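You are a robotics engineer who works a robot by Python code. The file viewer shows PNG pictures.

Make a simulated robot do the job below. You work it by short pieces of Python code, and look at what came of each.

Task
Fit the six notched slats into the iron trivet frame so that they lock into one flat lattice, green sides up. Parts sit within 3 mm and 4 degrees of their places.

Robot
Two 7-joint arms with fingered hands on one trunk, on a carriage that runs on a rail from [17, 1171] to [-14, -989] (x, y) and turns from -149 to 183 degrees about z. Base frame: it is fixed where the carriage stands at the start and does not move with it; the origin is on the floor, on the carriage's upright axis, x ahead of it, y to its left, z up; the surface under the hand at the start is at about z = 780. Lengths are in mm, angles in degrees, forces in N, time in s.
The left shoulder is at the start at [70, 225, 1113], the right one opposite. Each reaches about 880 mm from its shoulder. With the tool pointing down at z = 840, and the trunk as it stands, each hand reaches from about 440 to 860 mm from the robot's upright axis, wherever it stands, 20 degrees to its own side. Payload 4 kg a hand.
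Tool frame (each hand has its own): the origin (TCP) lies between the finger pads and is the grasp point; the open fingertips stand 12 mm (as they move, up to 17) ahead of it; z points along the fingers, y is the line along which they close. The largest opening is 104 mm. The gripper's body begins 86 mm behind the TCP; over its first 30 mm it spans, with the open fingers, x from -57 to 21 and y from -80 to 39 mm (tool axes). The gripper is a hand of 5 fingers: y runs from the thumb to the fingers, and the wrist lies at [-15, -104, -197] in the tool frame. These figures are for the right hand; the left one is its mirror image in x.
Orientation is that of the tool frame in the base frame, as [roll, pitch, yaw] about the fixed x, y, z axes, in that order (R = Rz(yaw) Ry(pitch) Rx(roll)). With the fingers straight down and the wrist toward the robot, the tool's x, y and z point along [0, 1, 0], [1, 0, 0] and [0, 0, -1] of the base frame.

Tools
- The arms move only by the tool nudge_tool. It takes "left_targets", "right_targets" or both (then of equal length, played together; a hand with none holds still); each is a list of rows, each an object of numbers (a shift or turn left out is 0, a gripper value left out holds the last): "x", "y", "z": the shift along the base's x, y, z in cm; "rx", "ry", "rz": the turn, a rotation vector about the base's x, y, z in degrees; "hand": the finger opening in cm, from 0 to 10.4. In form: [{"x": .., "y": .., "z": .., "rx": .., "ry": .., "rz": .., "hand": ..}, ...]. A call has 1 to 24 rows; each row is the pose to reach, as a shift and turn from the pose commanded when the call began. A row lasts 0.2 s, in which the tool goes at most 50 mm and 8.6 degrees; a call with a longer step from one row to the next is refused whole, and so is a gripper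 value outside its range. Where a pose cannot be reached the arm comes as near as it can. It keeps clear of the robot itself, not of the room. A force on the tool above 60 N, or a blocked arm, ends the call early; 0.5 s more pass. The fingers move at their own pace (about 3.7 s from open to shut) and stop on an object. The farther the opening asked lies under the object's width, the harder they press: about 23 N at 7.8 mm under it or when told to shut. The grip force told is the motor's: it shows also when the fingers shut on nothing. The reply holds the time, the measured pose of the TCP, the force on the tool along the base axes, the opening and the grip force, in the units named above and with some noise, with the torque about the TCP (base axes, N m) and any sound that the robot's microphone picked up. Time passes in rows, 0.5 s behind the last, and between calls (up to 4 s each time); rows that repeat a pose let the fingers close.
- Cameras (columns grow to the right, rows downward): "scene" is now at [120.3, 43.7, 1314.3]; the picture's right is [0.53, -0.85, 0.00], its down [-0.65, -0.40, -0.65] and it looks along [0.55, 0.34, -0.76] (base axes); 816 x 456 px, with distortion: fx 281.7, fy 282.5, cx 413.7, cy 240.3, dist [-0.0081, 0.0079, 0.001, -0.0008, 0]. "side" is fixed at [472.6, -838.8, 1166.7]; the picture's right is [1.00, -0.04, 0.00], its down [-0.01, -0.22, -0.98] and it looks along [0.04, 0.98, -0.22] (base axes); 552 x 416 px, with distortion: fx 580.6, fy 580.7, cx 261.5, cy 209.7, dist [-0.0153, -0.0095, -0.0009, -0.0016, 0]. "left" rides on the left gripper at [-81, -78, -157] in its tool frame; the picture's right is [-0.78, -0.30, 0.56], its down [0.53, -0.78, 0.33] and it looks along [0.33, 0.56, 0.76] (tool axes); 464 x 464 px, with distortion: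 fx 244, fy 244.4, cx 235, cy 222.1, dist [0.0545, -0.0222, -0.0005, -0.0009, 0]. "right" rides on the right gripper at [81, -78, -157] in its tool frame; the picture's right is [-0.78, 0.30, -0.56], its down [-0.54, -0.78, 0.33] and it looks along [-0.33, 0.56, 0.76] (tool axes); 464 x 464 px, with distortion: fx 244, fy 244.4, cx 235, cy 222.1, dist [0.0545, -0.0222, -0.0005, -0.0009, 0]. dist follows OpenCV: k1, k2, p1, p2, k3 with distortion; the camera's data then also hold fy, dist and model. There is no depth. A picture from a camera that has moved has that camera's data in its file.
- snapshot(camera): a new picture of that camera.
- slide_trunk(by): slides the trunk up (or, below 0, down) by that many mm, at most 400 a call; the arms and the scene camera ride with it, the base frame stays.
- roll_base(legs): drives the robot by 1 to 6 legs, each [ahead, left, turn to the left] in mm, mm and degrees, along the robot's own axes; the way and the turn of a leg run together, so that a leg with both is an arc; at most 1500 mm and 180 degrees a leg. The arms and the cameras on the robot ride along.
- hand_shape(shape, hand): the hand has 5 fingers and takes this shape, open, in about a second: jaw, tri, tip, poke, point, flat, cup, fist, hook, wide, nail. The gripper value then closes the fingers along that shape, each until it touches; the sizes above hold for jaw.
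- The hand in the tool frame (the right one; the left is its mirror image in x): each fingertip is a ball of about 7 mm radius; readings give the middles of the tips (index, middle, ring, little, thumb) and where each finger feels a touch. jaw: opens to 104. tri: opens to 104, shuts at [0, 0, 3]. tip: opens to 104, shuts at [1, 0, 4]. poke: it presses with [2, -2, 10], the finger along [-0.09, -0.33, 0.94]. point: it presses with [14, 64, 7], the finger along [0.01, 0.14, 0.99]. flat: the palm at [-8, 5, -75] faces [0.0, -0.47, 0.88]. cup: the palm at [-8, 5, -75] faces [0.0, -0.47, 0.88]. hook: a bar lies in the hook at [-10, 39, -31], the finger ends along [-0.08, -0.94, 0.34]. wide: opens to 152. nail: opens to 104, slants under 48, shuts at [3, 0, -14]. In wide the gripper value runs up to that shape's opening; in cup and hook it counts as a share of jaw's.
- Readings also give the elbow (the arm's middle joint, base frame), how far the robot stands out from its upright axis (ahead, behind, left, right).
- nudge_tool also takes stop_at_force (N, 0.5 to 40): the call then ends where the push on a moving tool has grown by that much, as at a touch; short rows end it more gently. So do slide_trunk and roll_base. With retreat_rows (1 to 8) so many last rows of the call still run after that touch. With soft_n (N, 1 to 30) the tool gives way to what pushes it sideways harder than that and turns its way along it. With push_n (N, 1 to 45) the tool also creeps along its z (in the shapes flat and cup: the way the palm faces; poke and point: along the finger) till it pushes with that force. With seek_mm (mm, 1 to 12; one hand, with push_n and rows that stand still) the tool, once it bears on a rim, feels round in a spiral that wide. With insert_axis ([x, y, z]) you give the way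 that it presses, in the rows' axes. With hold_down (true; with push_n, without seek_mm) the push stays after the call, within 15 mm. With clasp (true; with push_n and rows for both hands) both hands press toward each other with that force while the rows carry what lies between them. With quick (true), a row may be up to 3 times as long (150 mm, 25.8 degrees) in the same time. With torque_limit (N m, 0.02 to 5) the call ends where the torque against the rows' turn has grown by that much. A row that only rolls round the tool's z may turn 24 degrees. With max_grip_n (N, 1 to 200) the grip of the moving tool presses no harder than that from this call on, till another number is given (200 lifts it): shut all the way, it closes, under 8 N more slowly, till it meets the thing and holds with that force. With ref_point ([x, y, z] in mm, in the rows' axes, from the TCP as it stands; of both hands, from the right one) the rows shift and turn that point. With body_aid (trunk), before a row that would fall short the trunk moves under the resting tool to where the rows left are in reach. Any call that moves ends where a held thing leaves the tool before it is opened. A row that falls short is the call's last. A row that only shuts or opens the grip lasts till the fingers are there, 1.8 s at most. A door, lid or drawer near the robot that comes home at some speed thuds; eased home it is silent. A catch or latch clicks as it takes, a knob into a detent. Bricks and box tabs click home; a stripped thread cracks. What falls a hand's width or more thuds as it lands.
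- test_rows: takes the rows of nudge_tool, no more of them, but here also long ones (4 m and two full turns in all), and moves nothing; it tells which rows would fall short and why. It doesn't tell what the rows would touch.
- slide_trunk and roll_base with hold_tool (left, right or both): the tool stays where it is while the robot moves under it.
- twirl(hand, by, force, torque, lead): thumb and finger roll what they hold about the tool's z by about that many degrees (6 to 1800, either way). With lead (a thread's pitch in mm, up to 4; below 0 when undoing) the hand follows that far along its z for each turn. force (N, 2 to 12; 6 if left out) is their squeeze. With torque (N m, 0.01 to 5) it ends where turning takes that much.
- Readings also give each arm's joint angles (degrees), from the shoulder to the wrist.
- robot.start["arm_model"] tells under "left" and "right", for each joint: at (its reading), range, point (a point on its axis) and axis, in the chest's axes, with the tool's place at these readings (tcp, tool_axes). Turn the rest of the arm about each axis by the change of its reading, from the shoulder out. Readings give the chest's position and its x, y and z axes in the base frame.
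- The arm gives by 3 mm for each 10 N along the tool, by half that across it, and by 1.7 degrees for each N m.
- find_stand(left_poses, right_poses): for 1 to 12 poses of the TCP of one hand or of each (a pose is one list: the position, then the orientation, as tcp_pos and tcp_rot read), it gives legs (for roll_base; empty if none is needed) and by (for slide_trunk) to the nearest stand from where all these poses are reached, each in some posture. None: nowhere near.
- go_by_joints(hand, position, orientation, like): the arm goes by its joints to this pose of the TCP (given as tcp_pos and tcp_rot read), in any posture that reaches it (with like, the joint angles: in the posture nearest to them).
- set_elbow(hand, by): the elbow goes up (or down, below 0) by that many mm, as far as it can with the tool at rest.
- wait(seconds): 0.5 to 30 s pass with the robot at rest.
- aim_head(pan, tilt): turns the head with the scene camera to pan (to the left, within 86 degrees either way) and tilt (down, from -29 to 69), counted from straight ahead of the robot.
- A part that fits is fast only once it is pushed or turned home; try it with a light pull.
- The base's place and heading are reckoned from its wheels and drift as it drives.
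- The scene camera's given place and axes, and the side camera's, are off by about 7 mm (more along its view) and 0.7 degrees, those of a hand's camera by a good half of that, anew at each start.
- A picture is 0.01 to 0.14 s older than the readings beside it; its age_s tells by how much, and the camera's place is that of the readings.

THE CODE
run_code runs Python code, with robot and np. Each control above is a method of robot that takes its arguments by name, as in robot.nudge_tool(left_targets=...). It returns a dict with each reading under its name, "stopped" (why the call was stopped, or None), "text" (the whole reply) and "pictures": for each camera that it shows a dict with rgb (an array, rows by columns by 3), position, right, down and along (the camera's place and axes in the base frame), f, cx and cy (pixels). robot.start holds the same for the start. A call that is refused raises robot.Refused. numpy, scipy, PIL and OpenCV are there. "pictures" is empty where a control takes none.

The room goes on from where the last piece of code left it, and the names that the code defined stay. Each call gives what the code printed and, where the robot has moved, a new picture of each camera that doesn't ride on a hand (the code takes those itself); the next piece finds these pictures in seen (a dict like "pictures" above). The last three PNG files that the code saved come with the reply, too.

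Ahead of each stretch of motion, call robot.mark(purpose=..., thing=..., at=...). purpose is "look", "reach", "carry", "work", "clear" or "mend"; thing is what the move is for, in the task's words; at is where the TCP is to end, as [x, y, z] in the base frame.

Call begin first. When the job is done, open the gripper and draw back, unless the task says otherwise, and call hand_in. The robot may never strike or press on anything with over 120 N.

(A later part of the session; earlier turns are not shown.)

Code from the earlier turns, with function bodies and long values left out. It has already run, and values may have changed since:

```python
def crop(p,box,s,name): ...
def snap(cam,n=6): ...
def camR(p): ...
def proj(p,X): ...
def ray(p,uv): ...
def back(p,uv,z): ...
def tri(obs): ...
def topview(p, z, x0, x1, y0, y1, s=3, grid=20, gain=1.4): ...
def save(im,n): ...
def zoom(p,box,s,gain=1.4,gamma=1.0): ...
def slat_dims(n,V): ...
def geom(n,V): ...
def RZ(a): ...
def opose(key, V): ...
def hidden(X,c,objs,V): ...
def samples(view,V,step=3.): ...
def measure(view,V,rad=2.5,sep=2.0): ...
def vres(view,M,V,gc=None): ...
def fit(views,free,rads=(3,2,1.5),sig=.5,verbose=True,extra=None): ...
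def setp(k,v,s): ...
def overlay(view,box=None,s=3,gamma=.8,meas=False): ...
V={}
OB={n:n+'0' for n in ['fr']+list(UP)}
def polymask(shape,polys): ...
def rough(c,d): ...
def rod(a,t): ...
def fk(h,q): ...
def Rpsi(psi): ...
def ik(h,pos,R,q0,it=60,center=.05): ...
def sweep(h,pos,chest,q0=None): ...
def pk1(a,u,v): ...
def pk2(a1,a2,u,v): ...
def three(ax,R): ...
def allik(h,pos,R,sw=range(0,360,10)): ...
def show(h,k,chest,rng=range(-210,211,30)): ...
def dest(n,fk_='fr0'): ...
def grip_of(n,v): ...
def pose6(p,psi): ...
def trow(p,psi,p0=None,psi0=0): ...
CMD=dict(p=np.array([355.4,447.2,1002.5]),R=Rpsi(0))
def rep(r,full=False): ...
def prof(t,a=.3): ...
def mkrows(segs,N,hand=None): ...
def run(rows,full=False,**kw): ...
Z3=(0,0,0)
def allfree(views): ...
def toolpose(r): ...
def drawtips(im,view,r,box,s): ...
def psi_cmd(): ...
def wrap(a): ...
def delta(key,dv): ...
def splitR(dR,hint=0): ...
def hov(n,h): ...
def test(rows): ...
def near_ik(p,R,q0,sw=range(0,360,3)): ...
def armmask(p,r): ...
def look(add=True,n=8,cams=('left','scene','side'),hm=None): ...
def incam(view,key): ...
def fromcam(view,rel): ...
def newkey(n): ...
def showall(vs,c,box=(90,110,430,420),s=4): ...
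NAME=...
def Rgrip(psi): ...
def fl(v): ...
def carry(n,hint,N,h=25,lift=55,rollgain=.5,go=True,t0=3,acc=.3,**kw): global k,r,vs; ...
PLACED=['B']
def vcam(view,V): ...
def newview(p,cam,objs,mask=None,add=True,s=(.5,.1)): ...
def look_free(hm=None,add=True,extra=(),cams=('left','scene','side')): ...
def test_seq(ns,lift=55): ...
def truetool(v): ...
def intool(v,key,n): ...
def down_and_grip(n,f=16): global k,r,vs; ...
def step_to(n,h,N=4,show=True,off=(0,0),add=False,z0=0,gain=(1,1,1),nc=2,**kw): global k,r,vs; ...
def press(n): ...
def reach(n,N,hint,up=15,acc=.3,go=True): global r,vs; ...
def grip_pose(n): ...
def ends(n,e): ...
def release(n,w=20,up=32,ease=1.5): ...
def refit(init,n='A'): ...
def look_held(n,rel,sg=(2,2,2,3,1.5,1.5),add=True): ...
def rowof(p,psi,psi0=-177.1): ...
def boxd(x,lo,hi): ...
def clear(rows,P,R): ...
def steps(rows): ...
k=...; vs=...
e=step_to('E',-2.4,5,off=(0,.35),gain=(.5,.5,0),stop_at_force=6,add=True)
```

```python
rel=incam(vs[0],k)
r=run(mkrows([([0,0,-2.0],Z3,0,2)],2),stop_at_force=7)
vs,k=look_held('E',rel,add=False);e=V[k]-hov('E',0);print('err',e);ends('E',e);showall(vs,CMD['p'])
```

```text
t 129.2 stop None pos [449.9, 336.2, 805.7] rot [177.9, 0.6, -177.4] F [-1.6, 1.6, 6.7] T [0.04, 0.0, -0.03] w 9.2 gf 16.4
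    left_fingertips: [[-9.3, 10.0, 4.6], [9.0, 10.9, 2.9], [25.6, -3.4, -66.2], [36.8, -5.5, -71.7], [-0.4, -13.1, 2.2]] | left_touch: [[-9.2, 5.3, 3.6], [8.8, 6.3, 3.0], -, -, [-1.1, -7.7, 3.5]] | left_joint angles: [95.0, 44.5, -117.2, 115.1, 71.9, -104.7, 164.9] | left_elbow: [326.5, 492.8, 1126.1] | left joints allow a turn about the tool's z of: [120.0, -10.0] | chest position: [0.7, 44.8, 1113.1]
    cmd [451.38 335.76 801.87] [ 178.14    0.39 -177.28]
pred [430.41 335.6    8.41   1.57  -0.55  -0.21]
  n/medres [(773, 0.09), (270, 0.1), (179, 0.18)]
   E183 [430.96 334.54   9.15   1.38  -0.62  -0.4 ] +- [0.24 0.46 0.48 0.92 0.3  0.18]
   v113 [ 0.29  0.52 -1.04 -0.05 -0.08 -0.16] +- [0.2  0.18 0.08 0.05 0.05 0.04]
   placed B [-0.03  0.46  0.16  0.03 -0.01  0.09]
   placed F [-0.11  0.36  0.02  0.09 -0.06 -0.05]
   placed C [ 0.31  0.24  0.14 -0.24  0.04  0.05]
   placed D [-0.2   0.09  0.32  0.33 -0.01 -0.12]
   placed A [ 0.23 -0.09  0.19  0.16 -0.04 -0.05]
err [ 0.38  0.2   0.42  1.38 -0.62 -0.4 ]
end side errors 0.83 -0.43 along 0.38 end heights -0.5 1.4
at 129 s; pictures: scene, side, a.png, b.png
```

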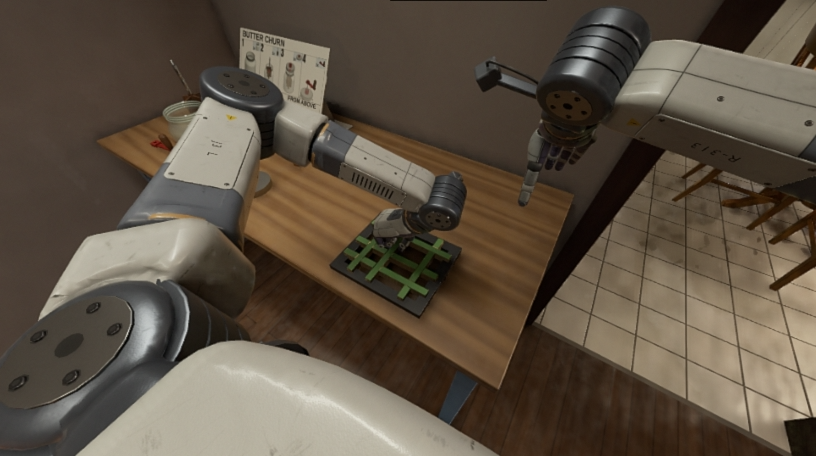

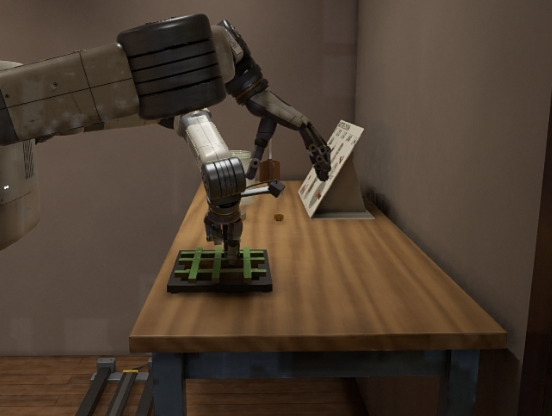

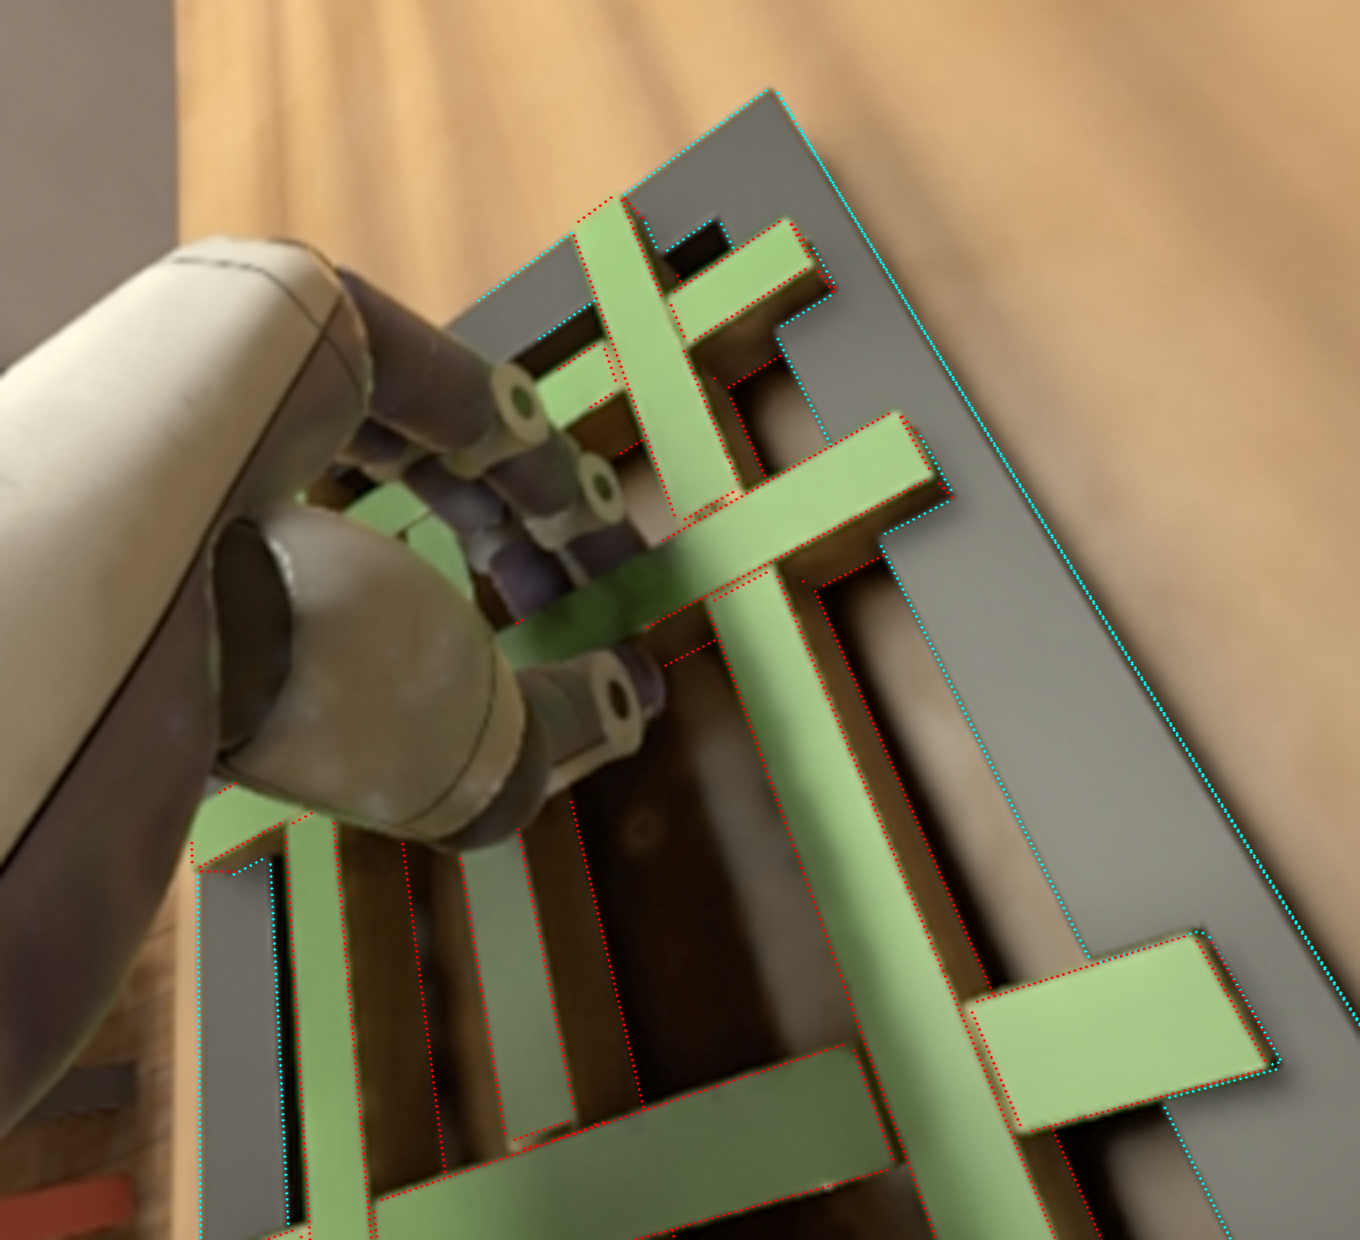

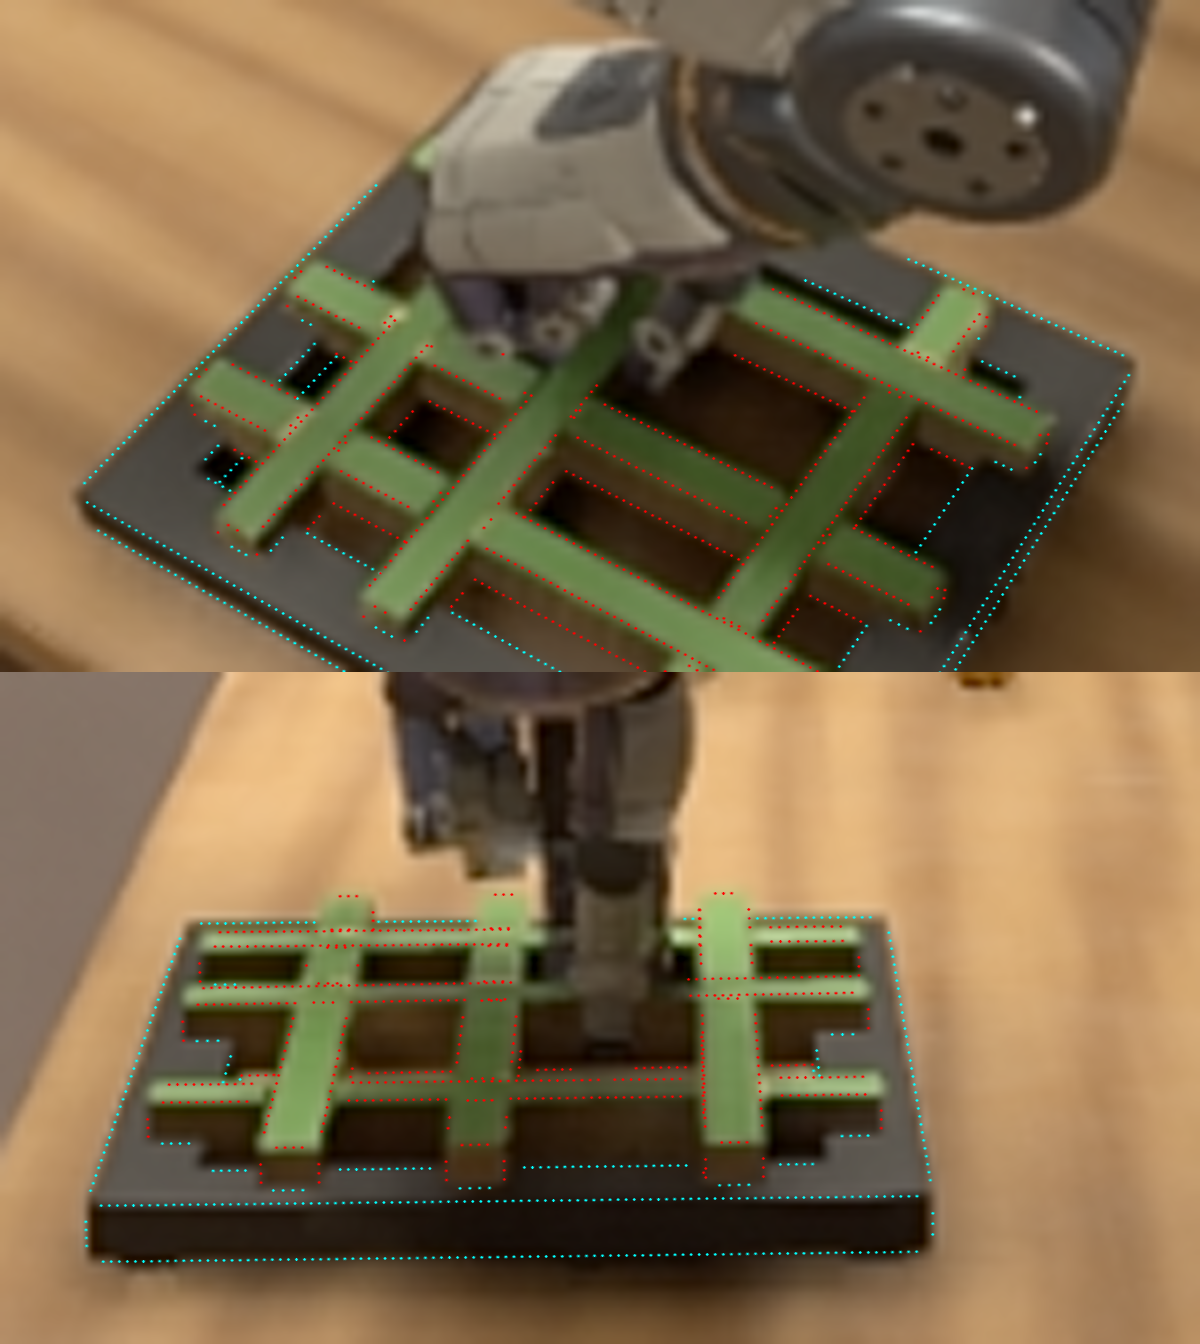

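```python
N=17
rows=mkrows([([0,0,3.3],Z3,0,2),([0,0,135],Z3,3,N),([55,85,0],(0,0,-50),8,N)],N,hand=lambda i:18 if i<=9 else 45)
print(steps(rows),[round(w['z']*10) for w in rows])
if test(rows):
    robot.mark(purpose='clear',thing=NAME['E'],at=fl(CMD['p']+[55,85,138]))
    r=run(rows);PLACED.append('E');print(r.get('sound'),r['stopped'])
    V[OB['E']]=hov('E',0)
    vs=look_free();showall(vs,[430,318,800],box=(0,100,340,464))
```

```text
(np.float64(21.16595353391858), np.float64(7.9365999999999985)) [2, 3, 3, 5, 10, 18, 30, 43, 57, 71, 85, 98, 112, 124, 132, 137, 138]
every row is in reach
t 133.1 stop None pos [505.3, 420.2, 940.9] rot [178.1, 0.5, 132.6] F [0.3, -0.4, 0.4] T [0.01, -0.03, 0.02] w 45.1 gf 0.1
    left_fingertips: [[-8.5, 29.1, 4.1], [9.8, 30.3, 2.7], [25.1, -6.9, -55.9], [36.7, -8.5, -61.9], [0.5, -31.2, 3.0]] | left_joint angles: [116.9, 71.0, -117.4, 122.6, 57.2, -86.0, 95.5] | left_elbow: [187.3, 585.2, 1164.0] | left joints allow a turn about the tool's z of: [240.0, -90.0] | chest position: [0.1, 44.6, 1116.2]
    cmd [506.38 420.76 940.17] [178.14   0.39 132.72]
None None
  n/medres [(677, 0.09), (375, 0.1), (238, 0.16)]
   v115 [-0.35  0.16  0.51 -0.05  0.09 -0.05] +- [0.36 0.31 0.31 0.06 0.06 0.05]
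   placed B [-0.05  0.11  0.12 -0.3   0.06 -0.  ]
   placed F [-0.08  0.3   0.13  0.76 -0.1  -0.01]
   placed C [ 0.31  0.04 -0.   -0.37  0.07 -0.  ]
   placed D [-0.23 -0.43  1.92  0.58  0.   -0.1 ]
   placed A [ 0.08 -0.03  0.36  0.01 -0.08  0.01]
   placed E [ 0.11  0.01 -0.04  0.72  0.11 -0.  ]
at 133 s; pictures: scene, side, a.png, b.png
```

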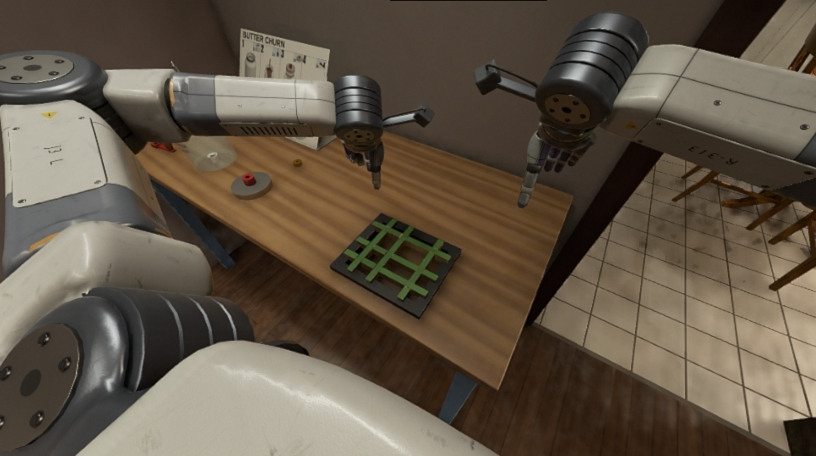

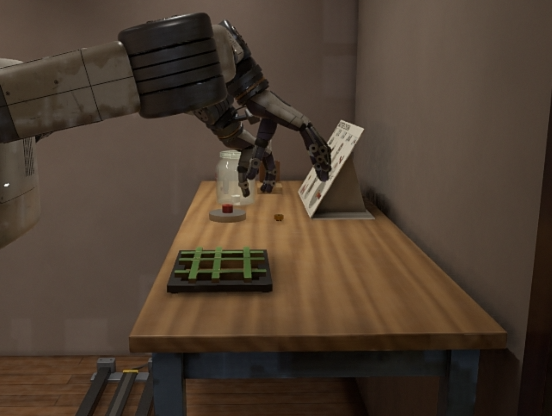

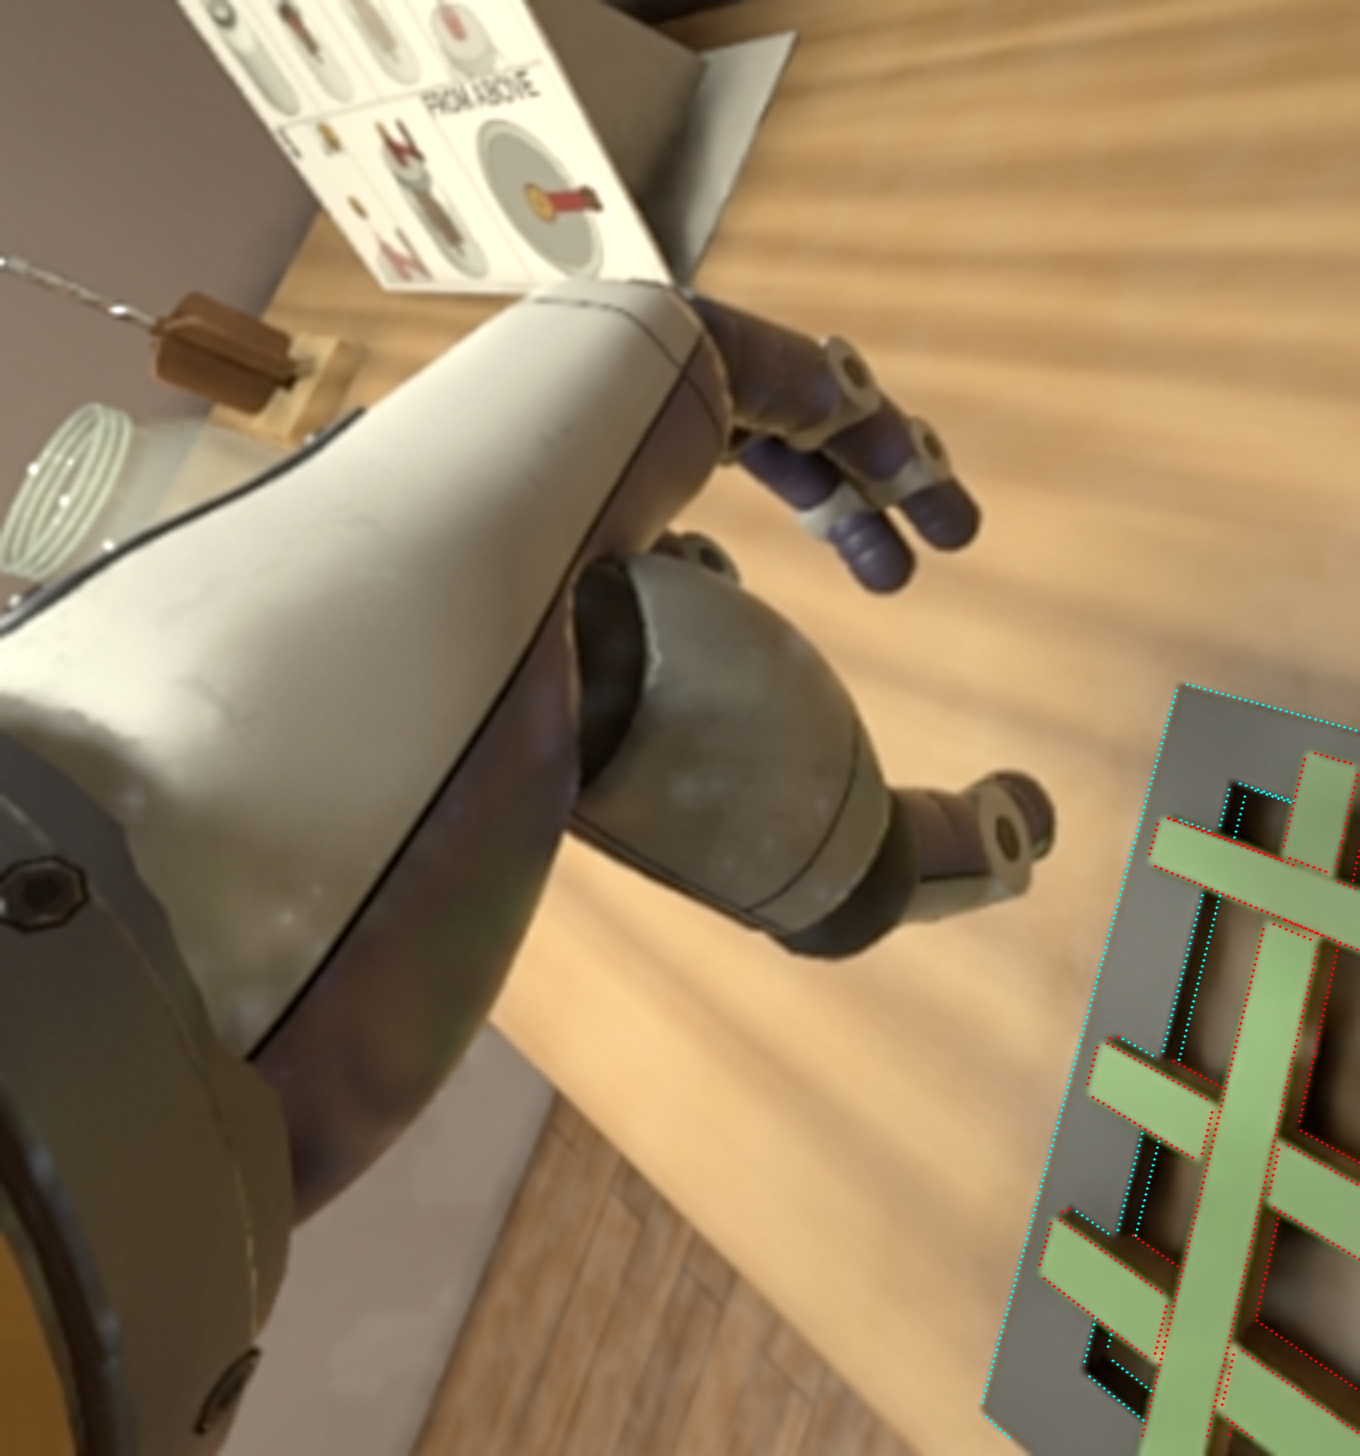

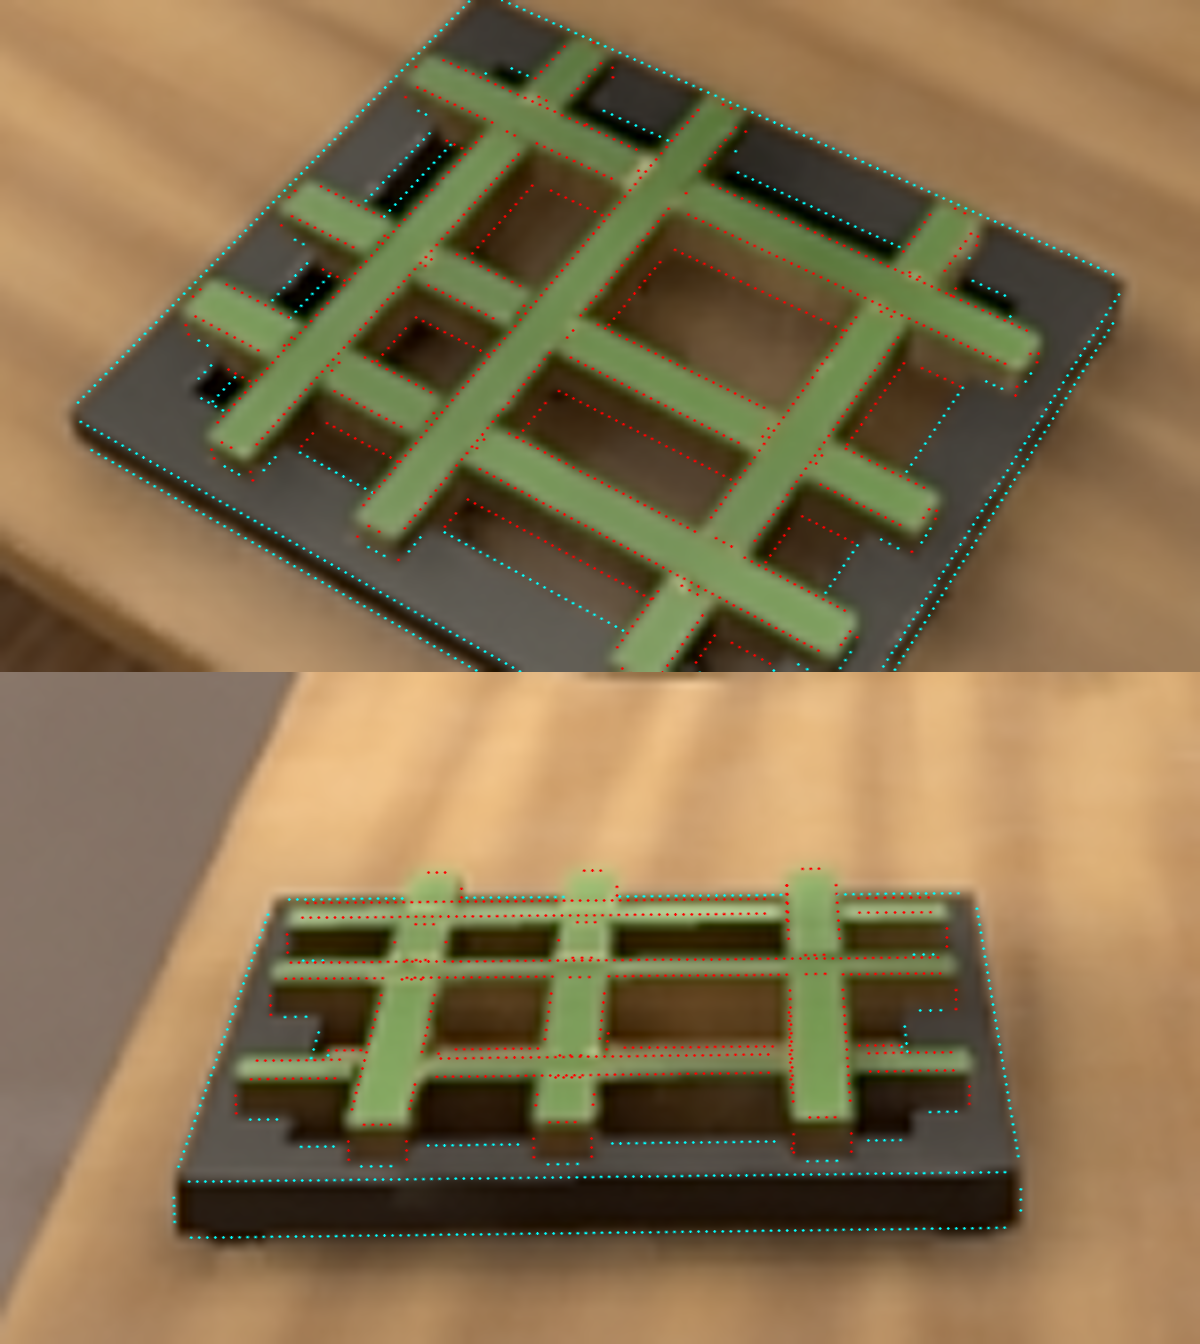

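```python
for m in PLACED: setp(OB[m],hov(m,0),[2,2,2,2,1,1])
fit(vs[:2],[OB[m] for m in PLACED]+[vs[0]['ck'][1],vs[1]['ck'][1]],rads=(2,1.5,1.2),verbose=False)
for m in PLACED: print('hand+scene',m,V[OB[m]]-hov(m,0))
fit(vs,[OB[m] for m in PLACED]+[vs[0]['ck'][1],vs[1]['ck'][1]],rads=(1.2,1.0),verbose=False)
for m in PLACED: print('all three ',m,V[OB[m]]-hov(m,0))
save(overlay(vs[0],(230,250,464,464),6),'a.png')
u=proj(vcam(vs[2],V),np.array([430,318,800.])).astype(int)
save(overlay(vs[2],(u[0]-62,u[1]-30,u[0]+62,u[1]+34),11),'b.png')
import cv2
s0=robot.start['pictures']['side']['rgb'];s1=seen['side']['rgb']
save(cv2.resize(np.hstack([s0[100:360,110:520],s1[100:360,110:520]]),None,fx=2,fy=2,interpolation=cv2.INTER_CUBIC),'c.png')
```

```text
hand+scene B [-0.04 -0.02  0.27 -0.37  0.18 -0.05]
hand+scene F [ 0.28 -0.04  0.51  0.46 -0.31  0.25]
hand+scene C [ 0.21 -0.21  0.1  -0.83  0.19 -0.03]
hand+scene D [-0.16 -0.33  1.02  0.26 -0.32 -0.18]
hand+scene A [-0.05 -0.02  0.48 -0.35 -0.14  0.03]
hand+scene E [ 0.36 -0.18 -0.11  0.2   0.08 -0.  ]
all three  B [-0.07 -0.05  0.19 -0.36  0.09 -0.04]
all three  F [ 0.01  0.54  0.13  1.89 -0.02  0.27]
all three  C [ 0.14 -0.25  0.16 -0.8   0.12 -0.08]
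all three  D [-0.4  -0.64  2.2   0.32  0.07 -0.07]
all three  A [-0.07 -0.    0.34 -0.41 -0.12  0.03]
all three  E [ 0.33  0.46 -0.03  2.16  0.14 -0.01]
at 133 s; pictures: a.png, b.png, c.png
```

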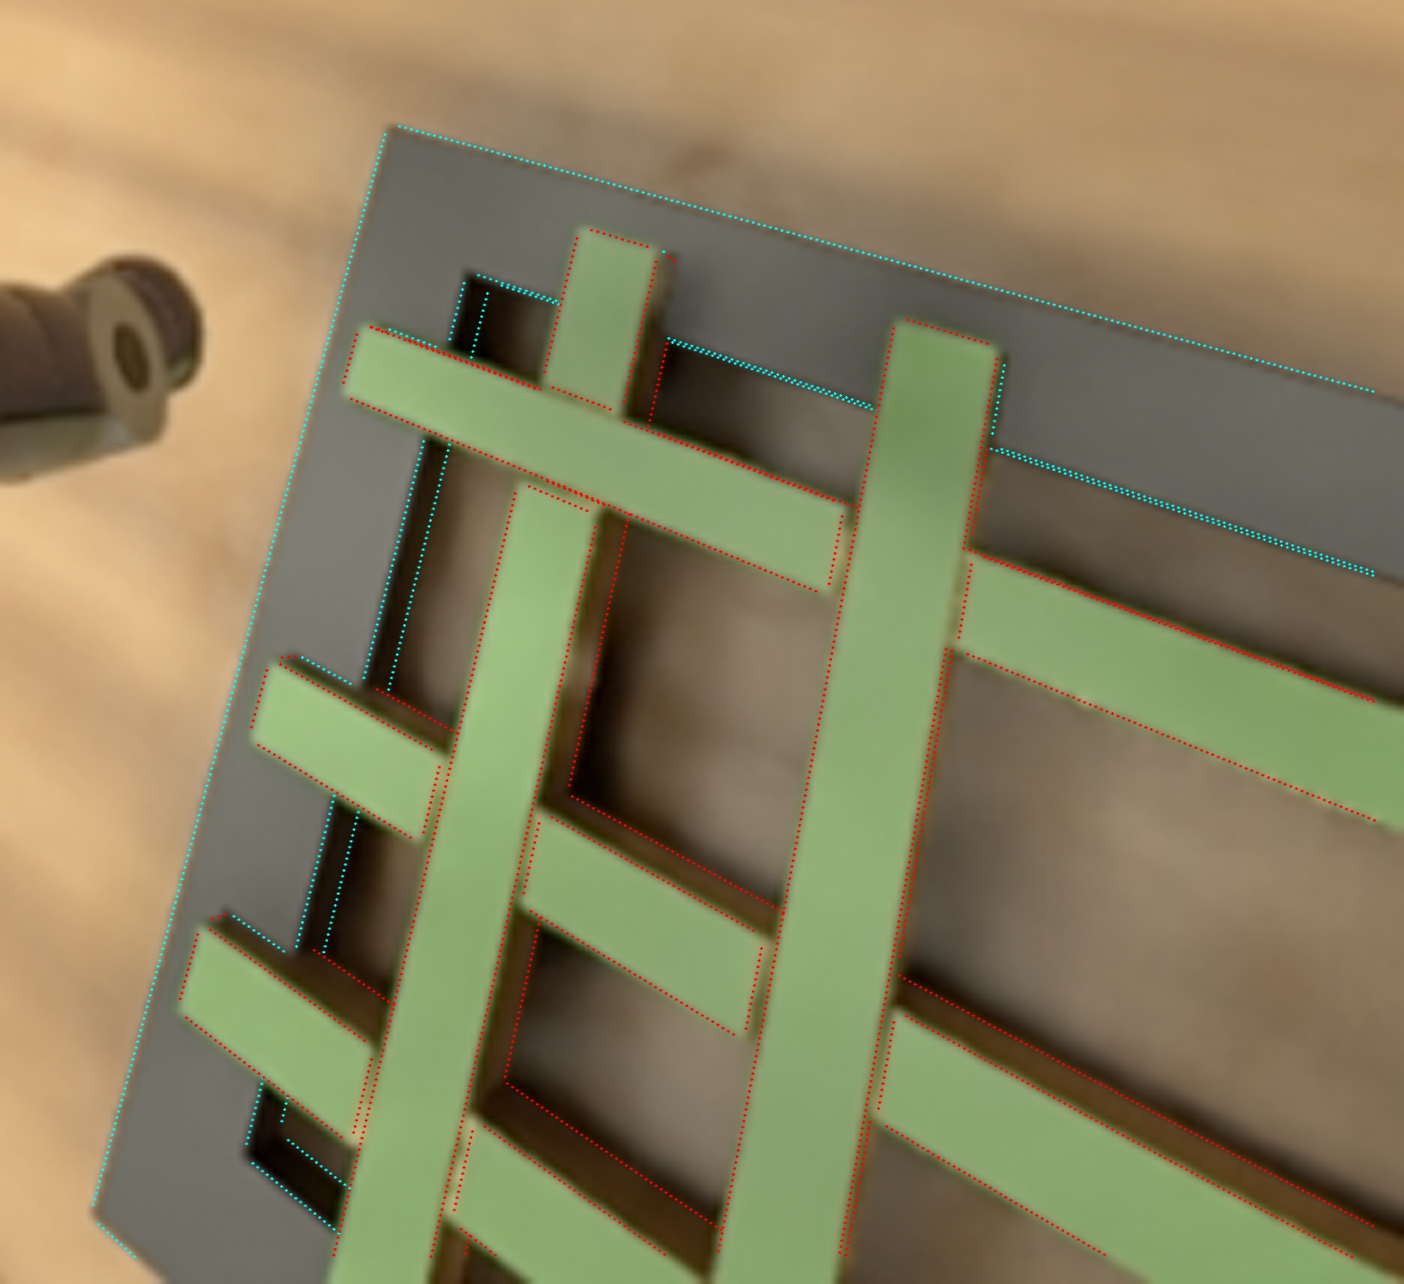

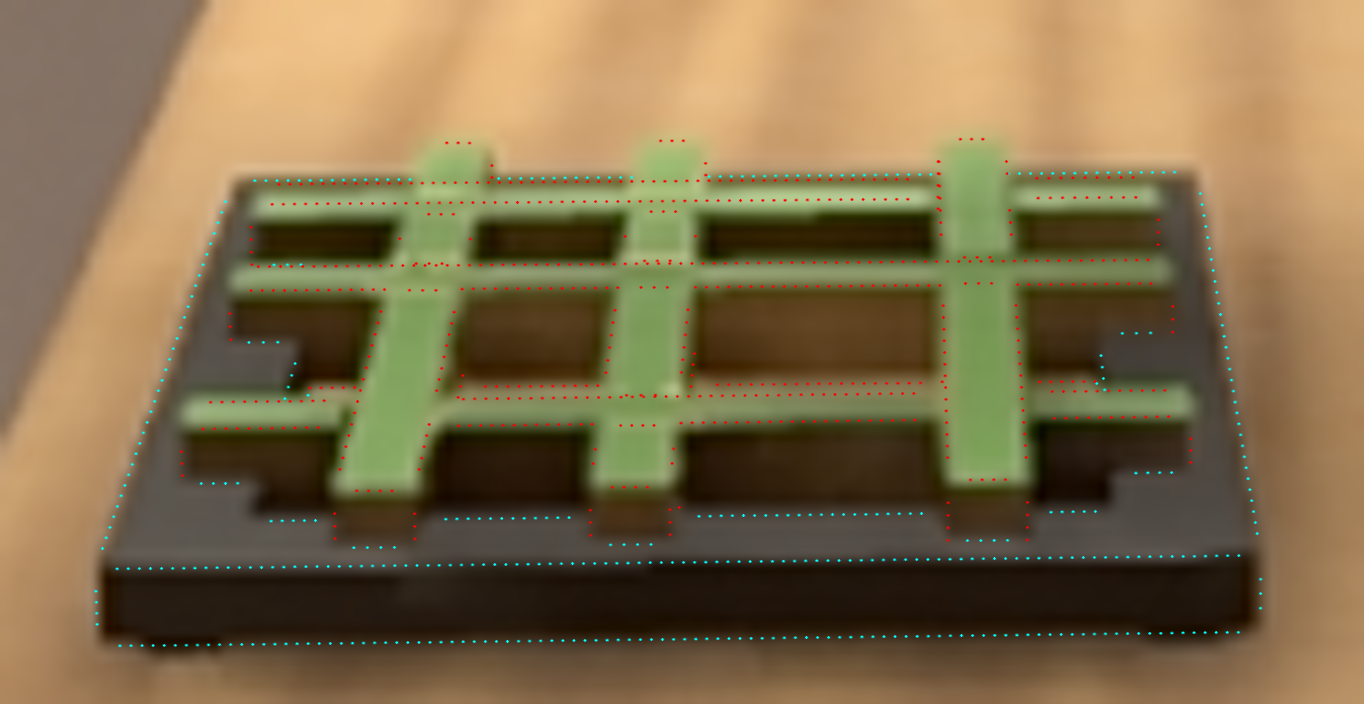

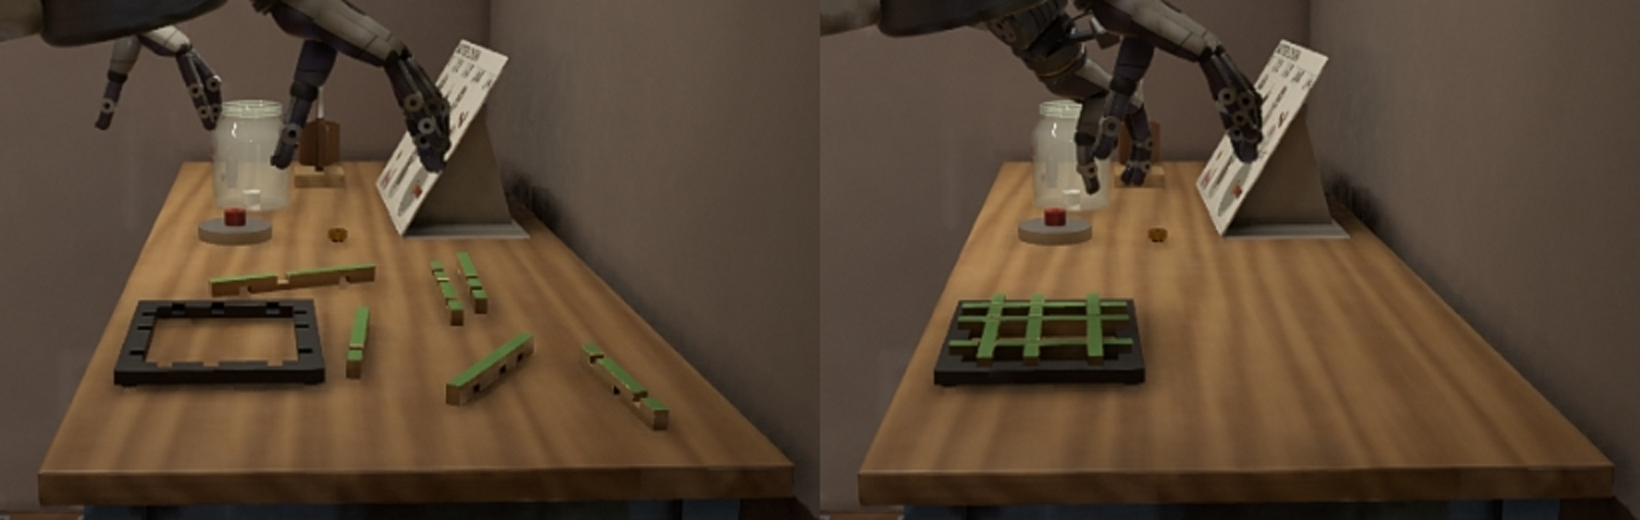

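Request:
hand_in()

```text
Handed in.
```

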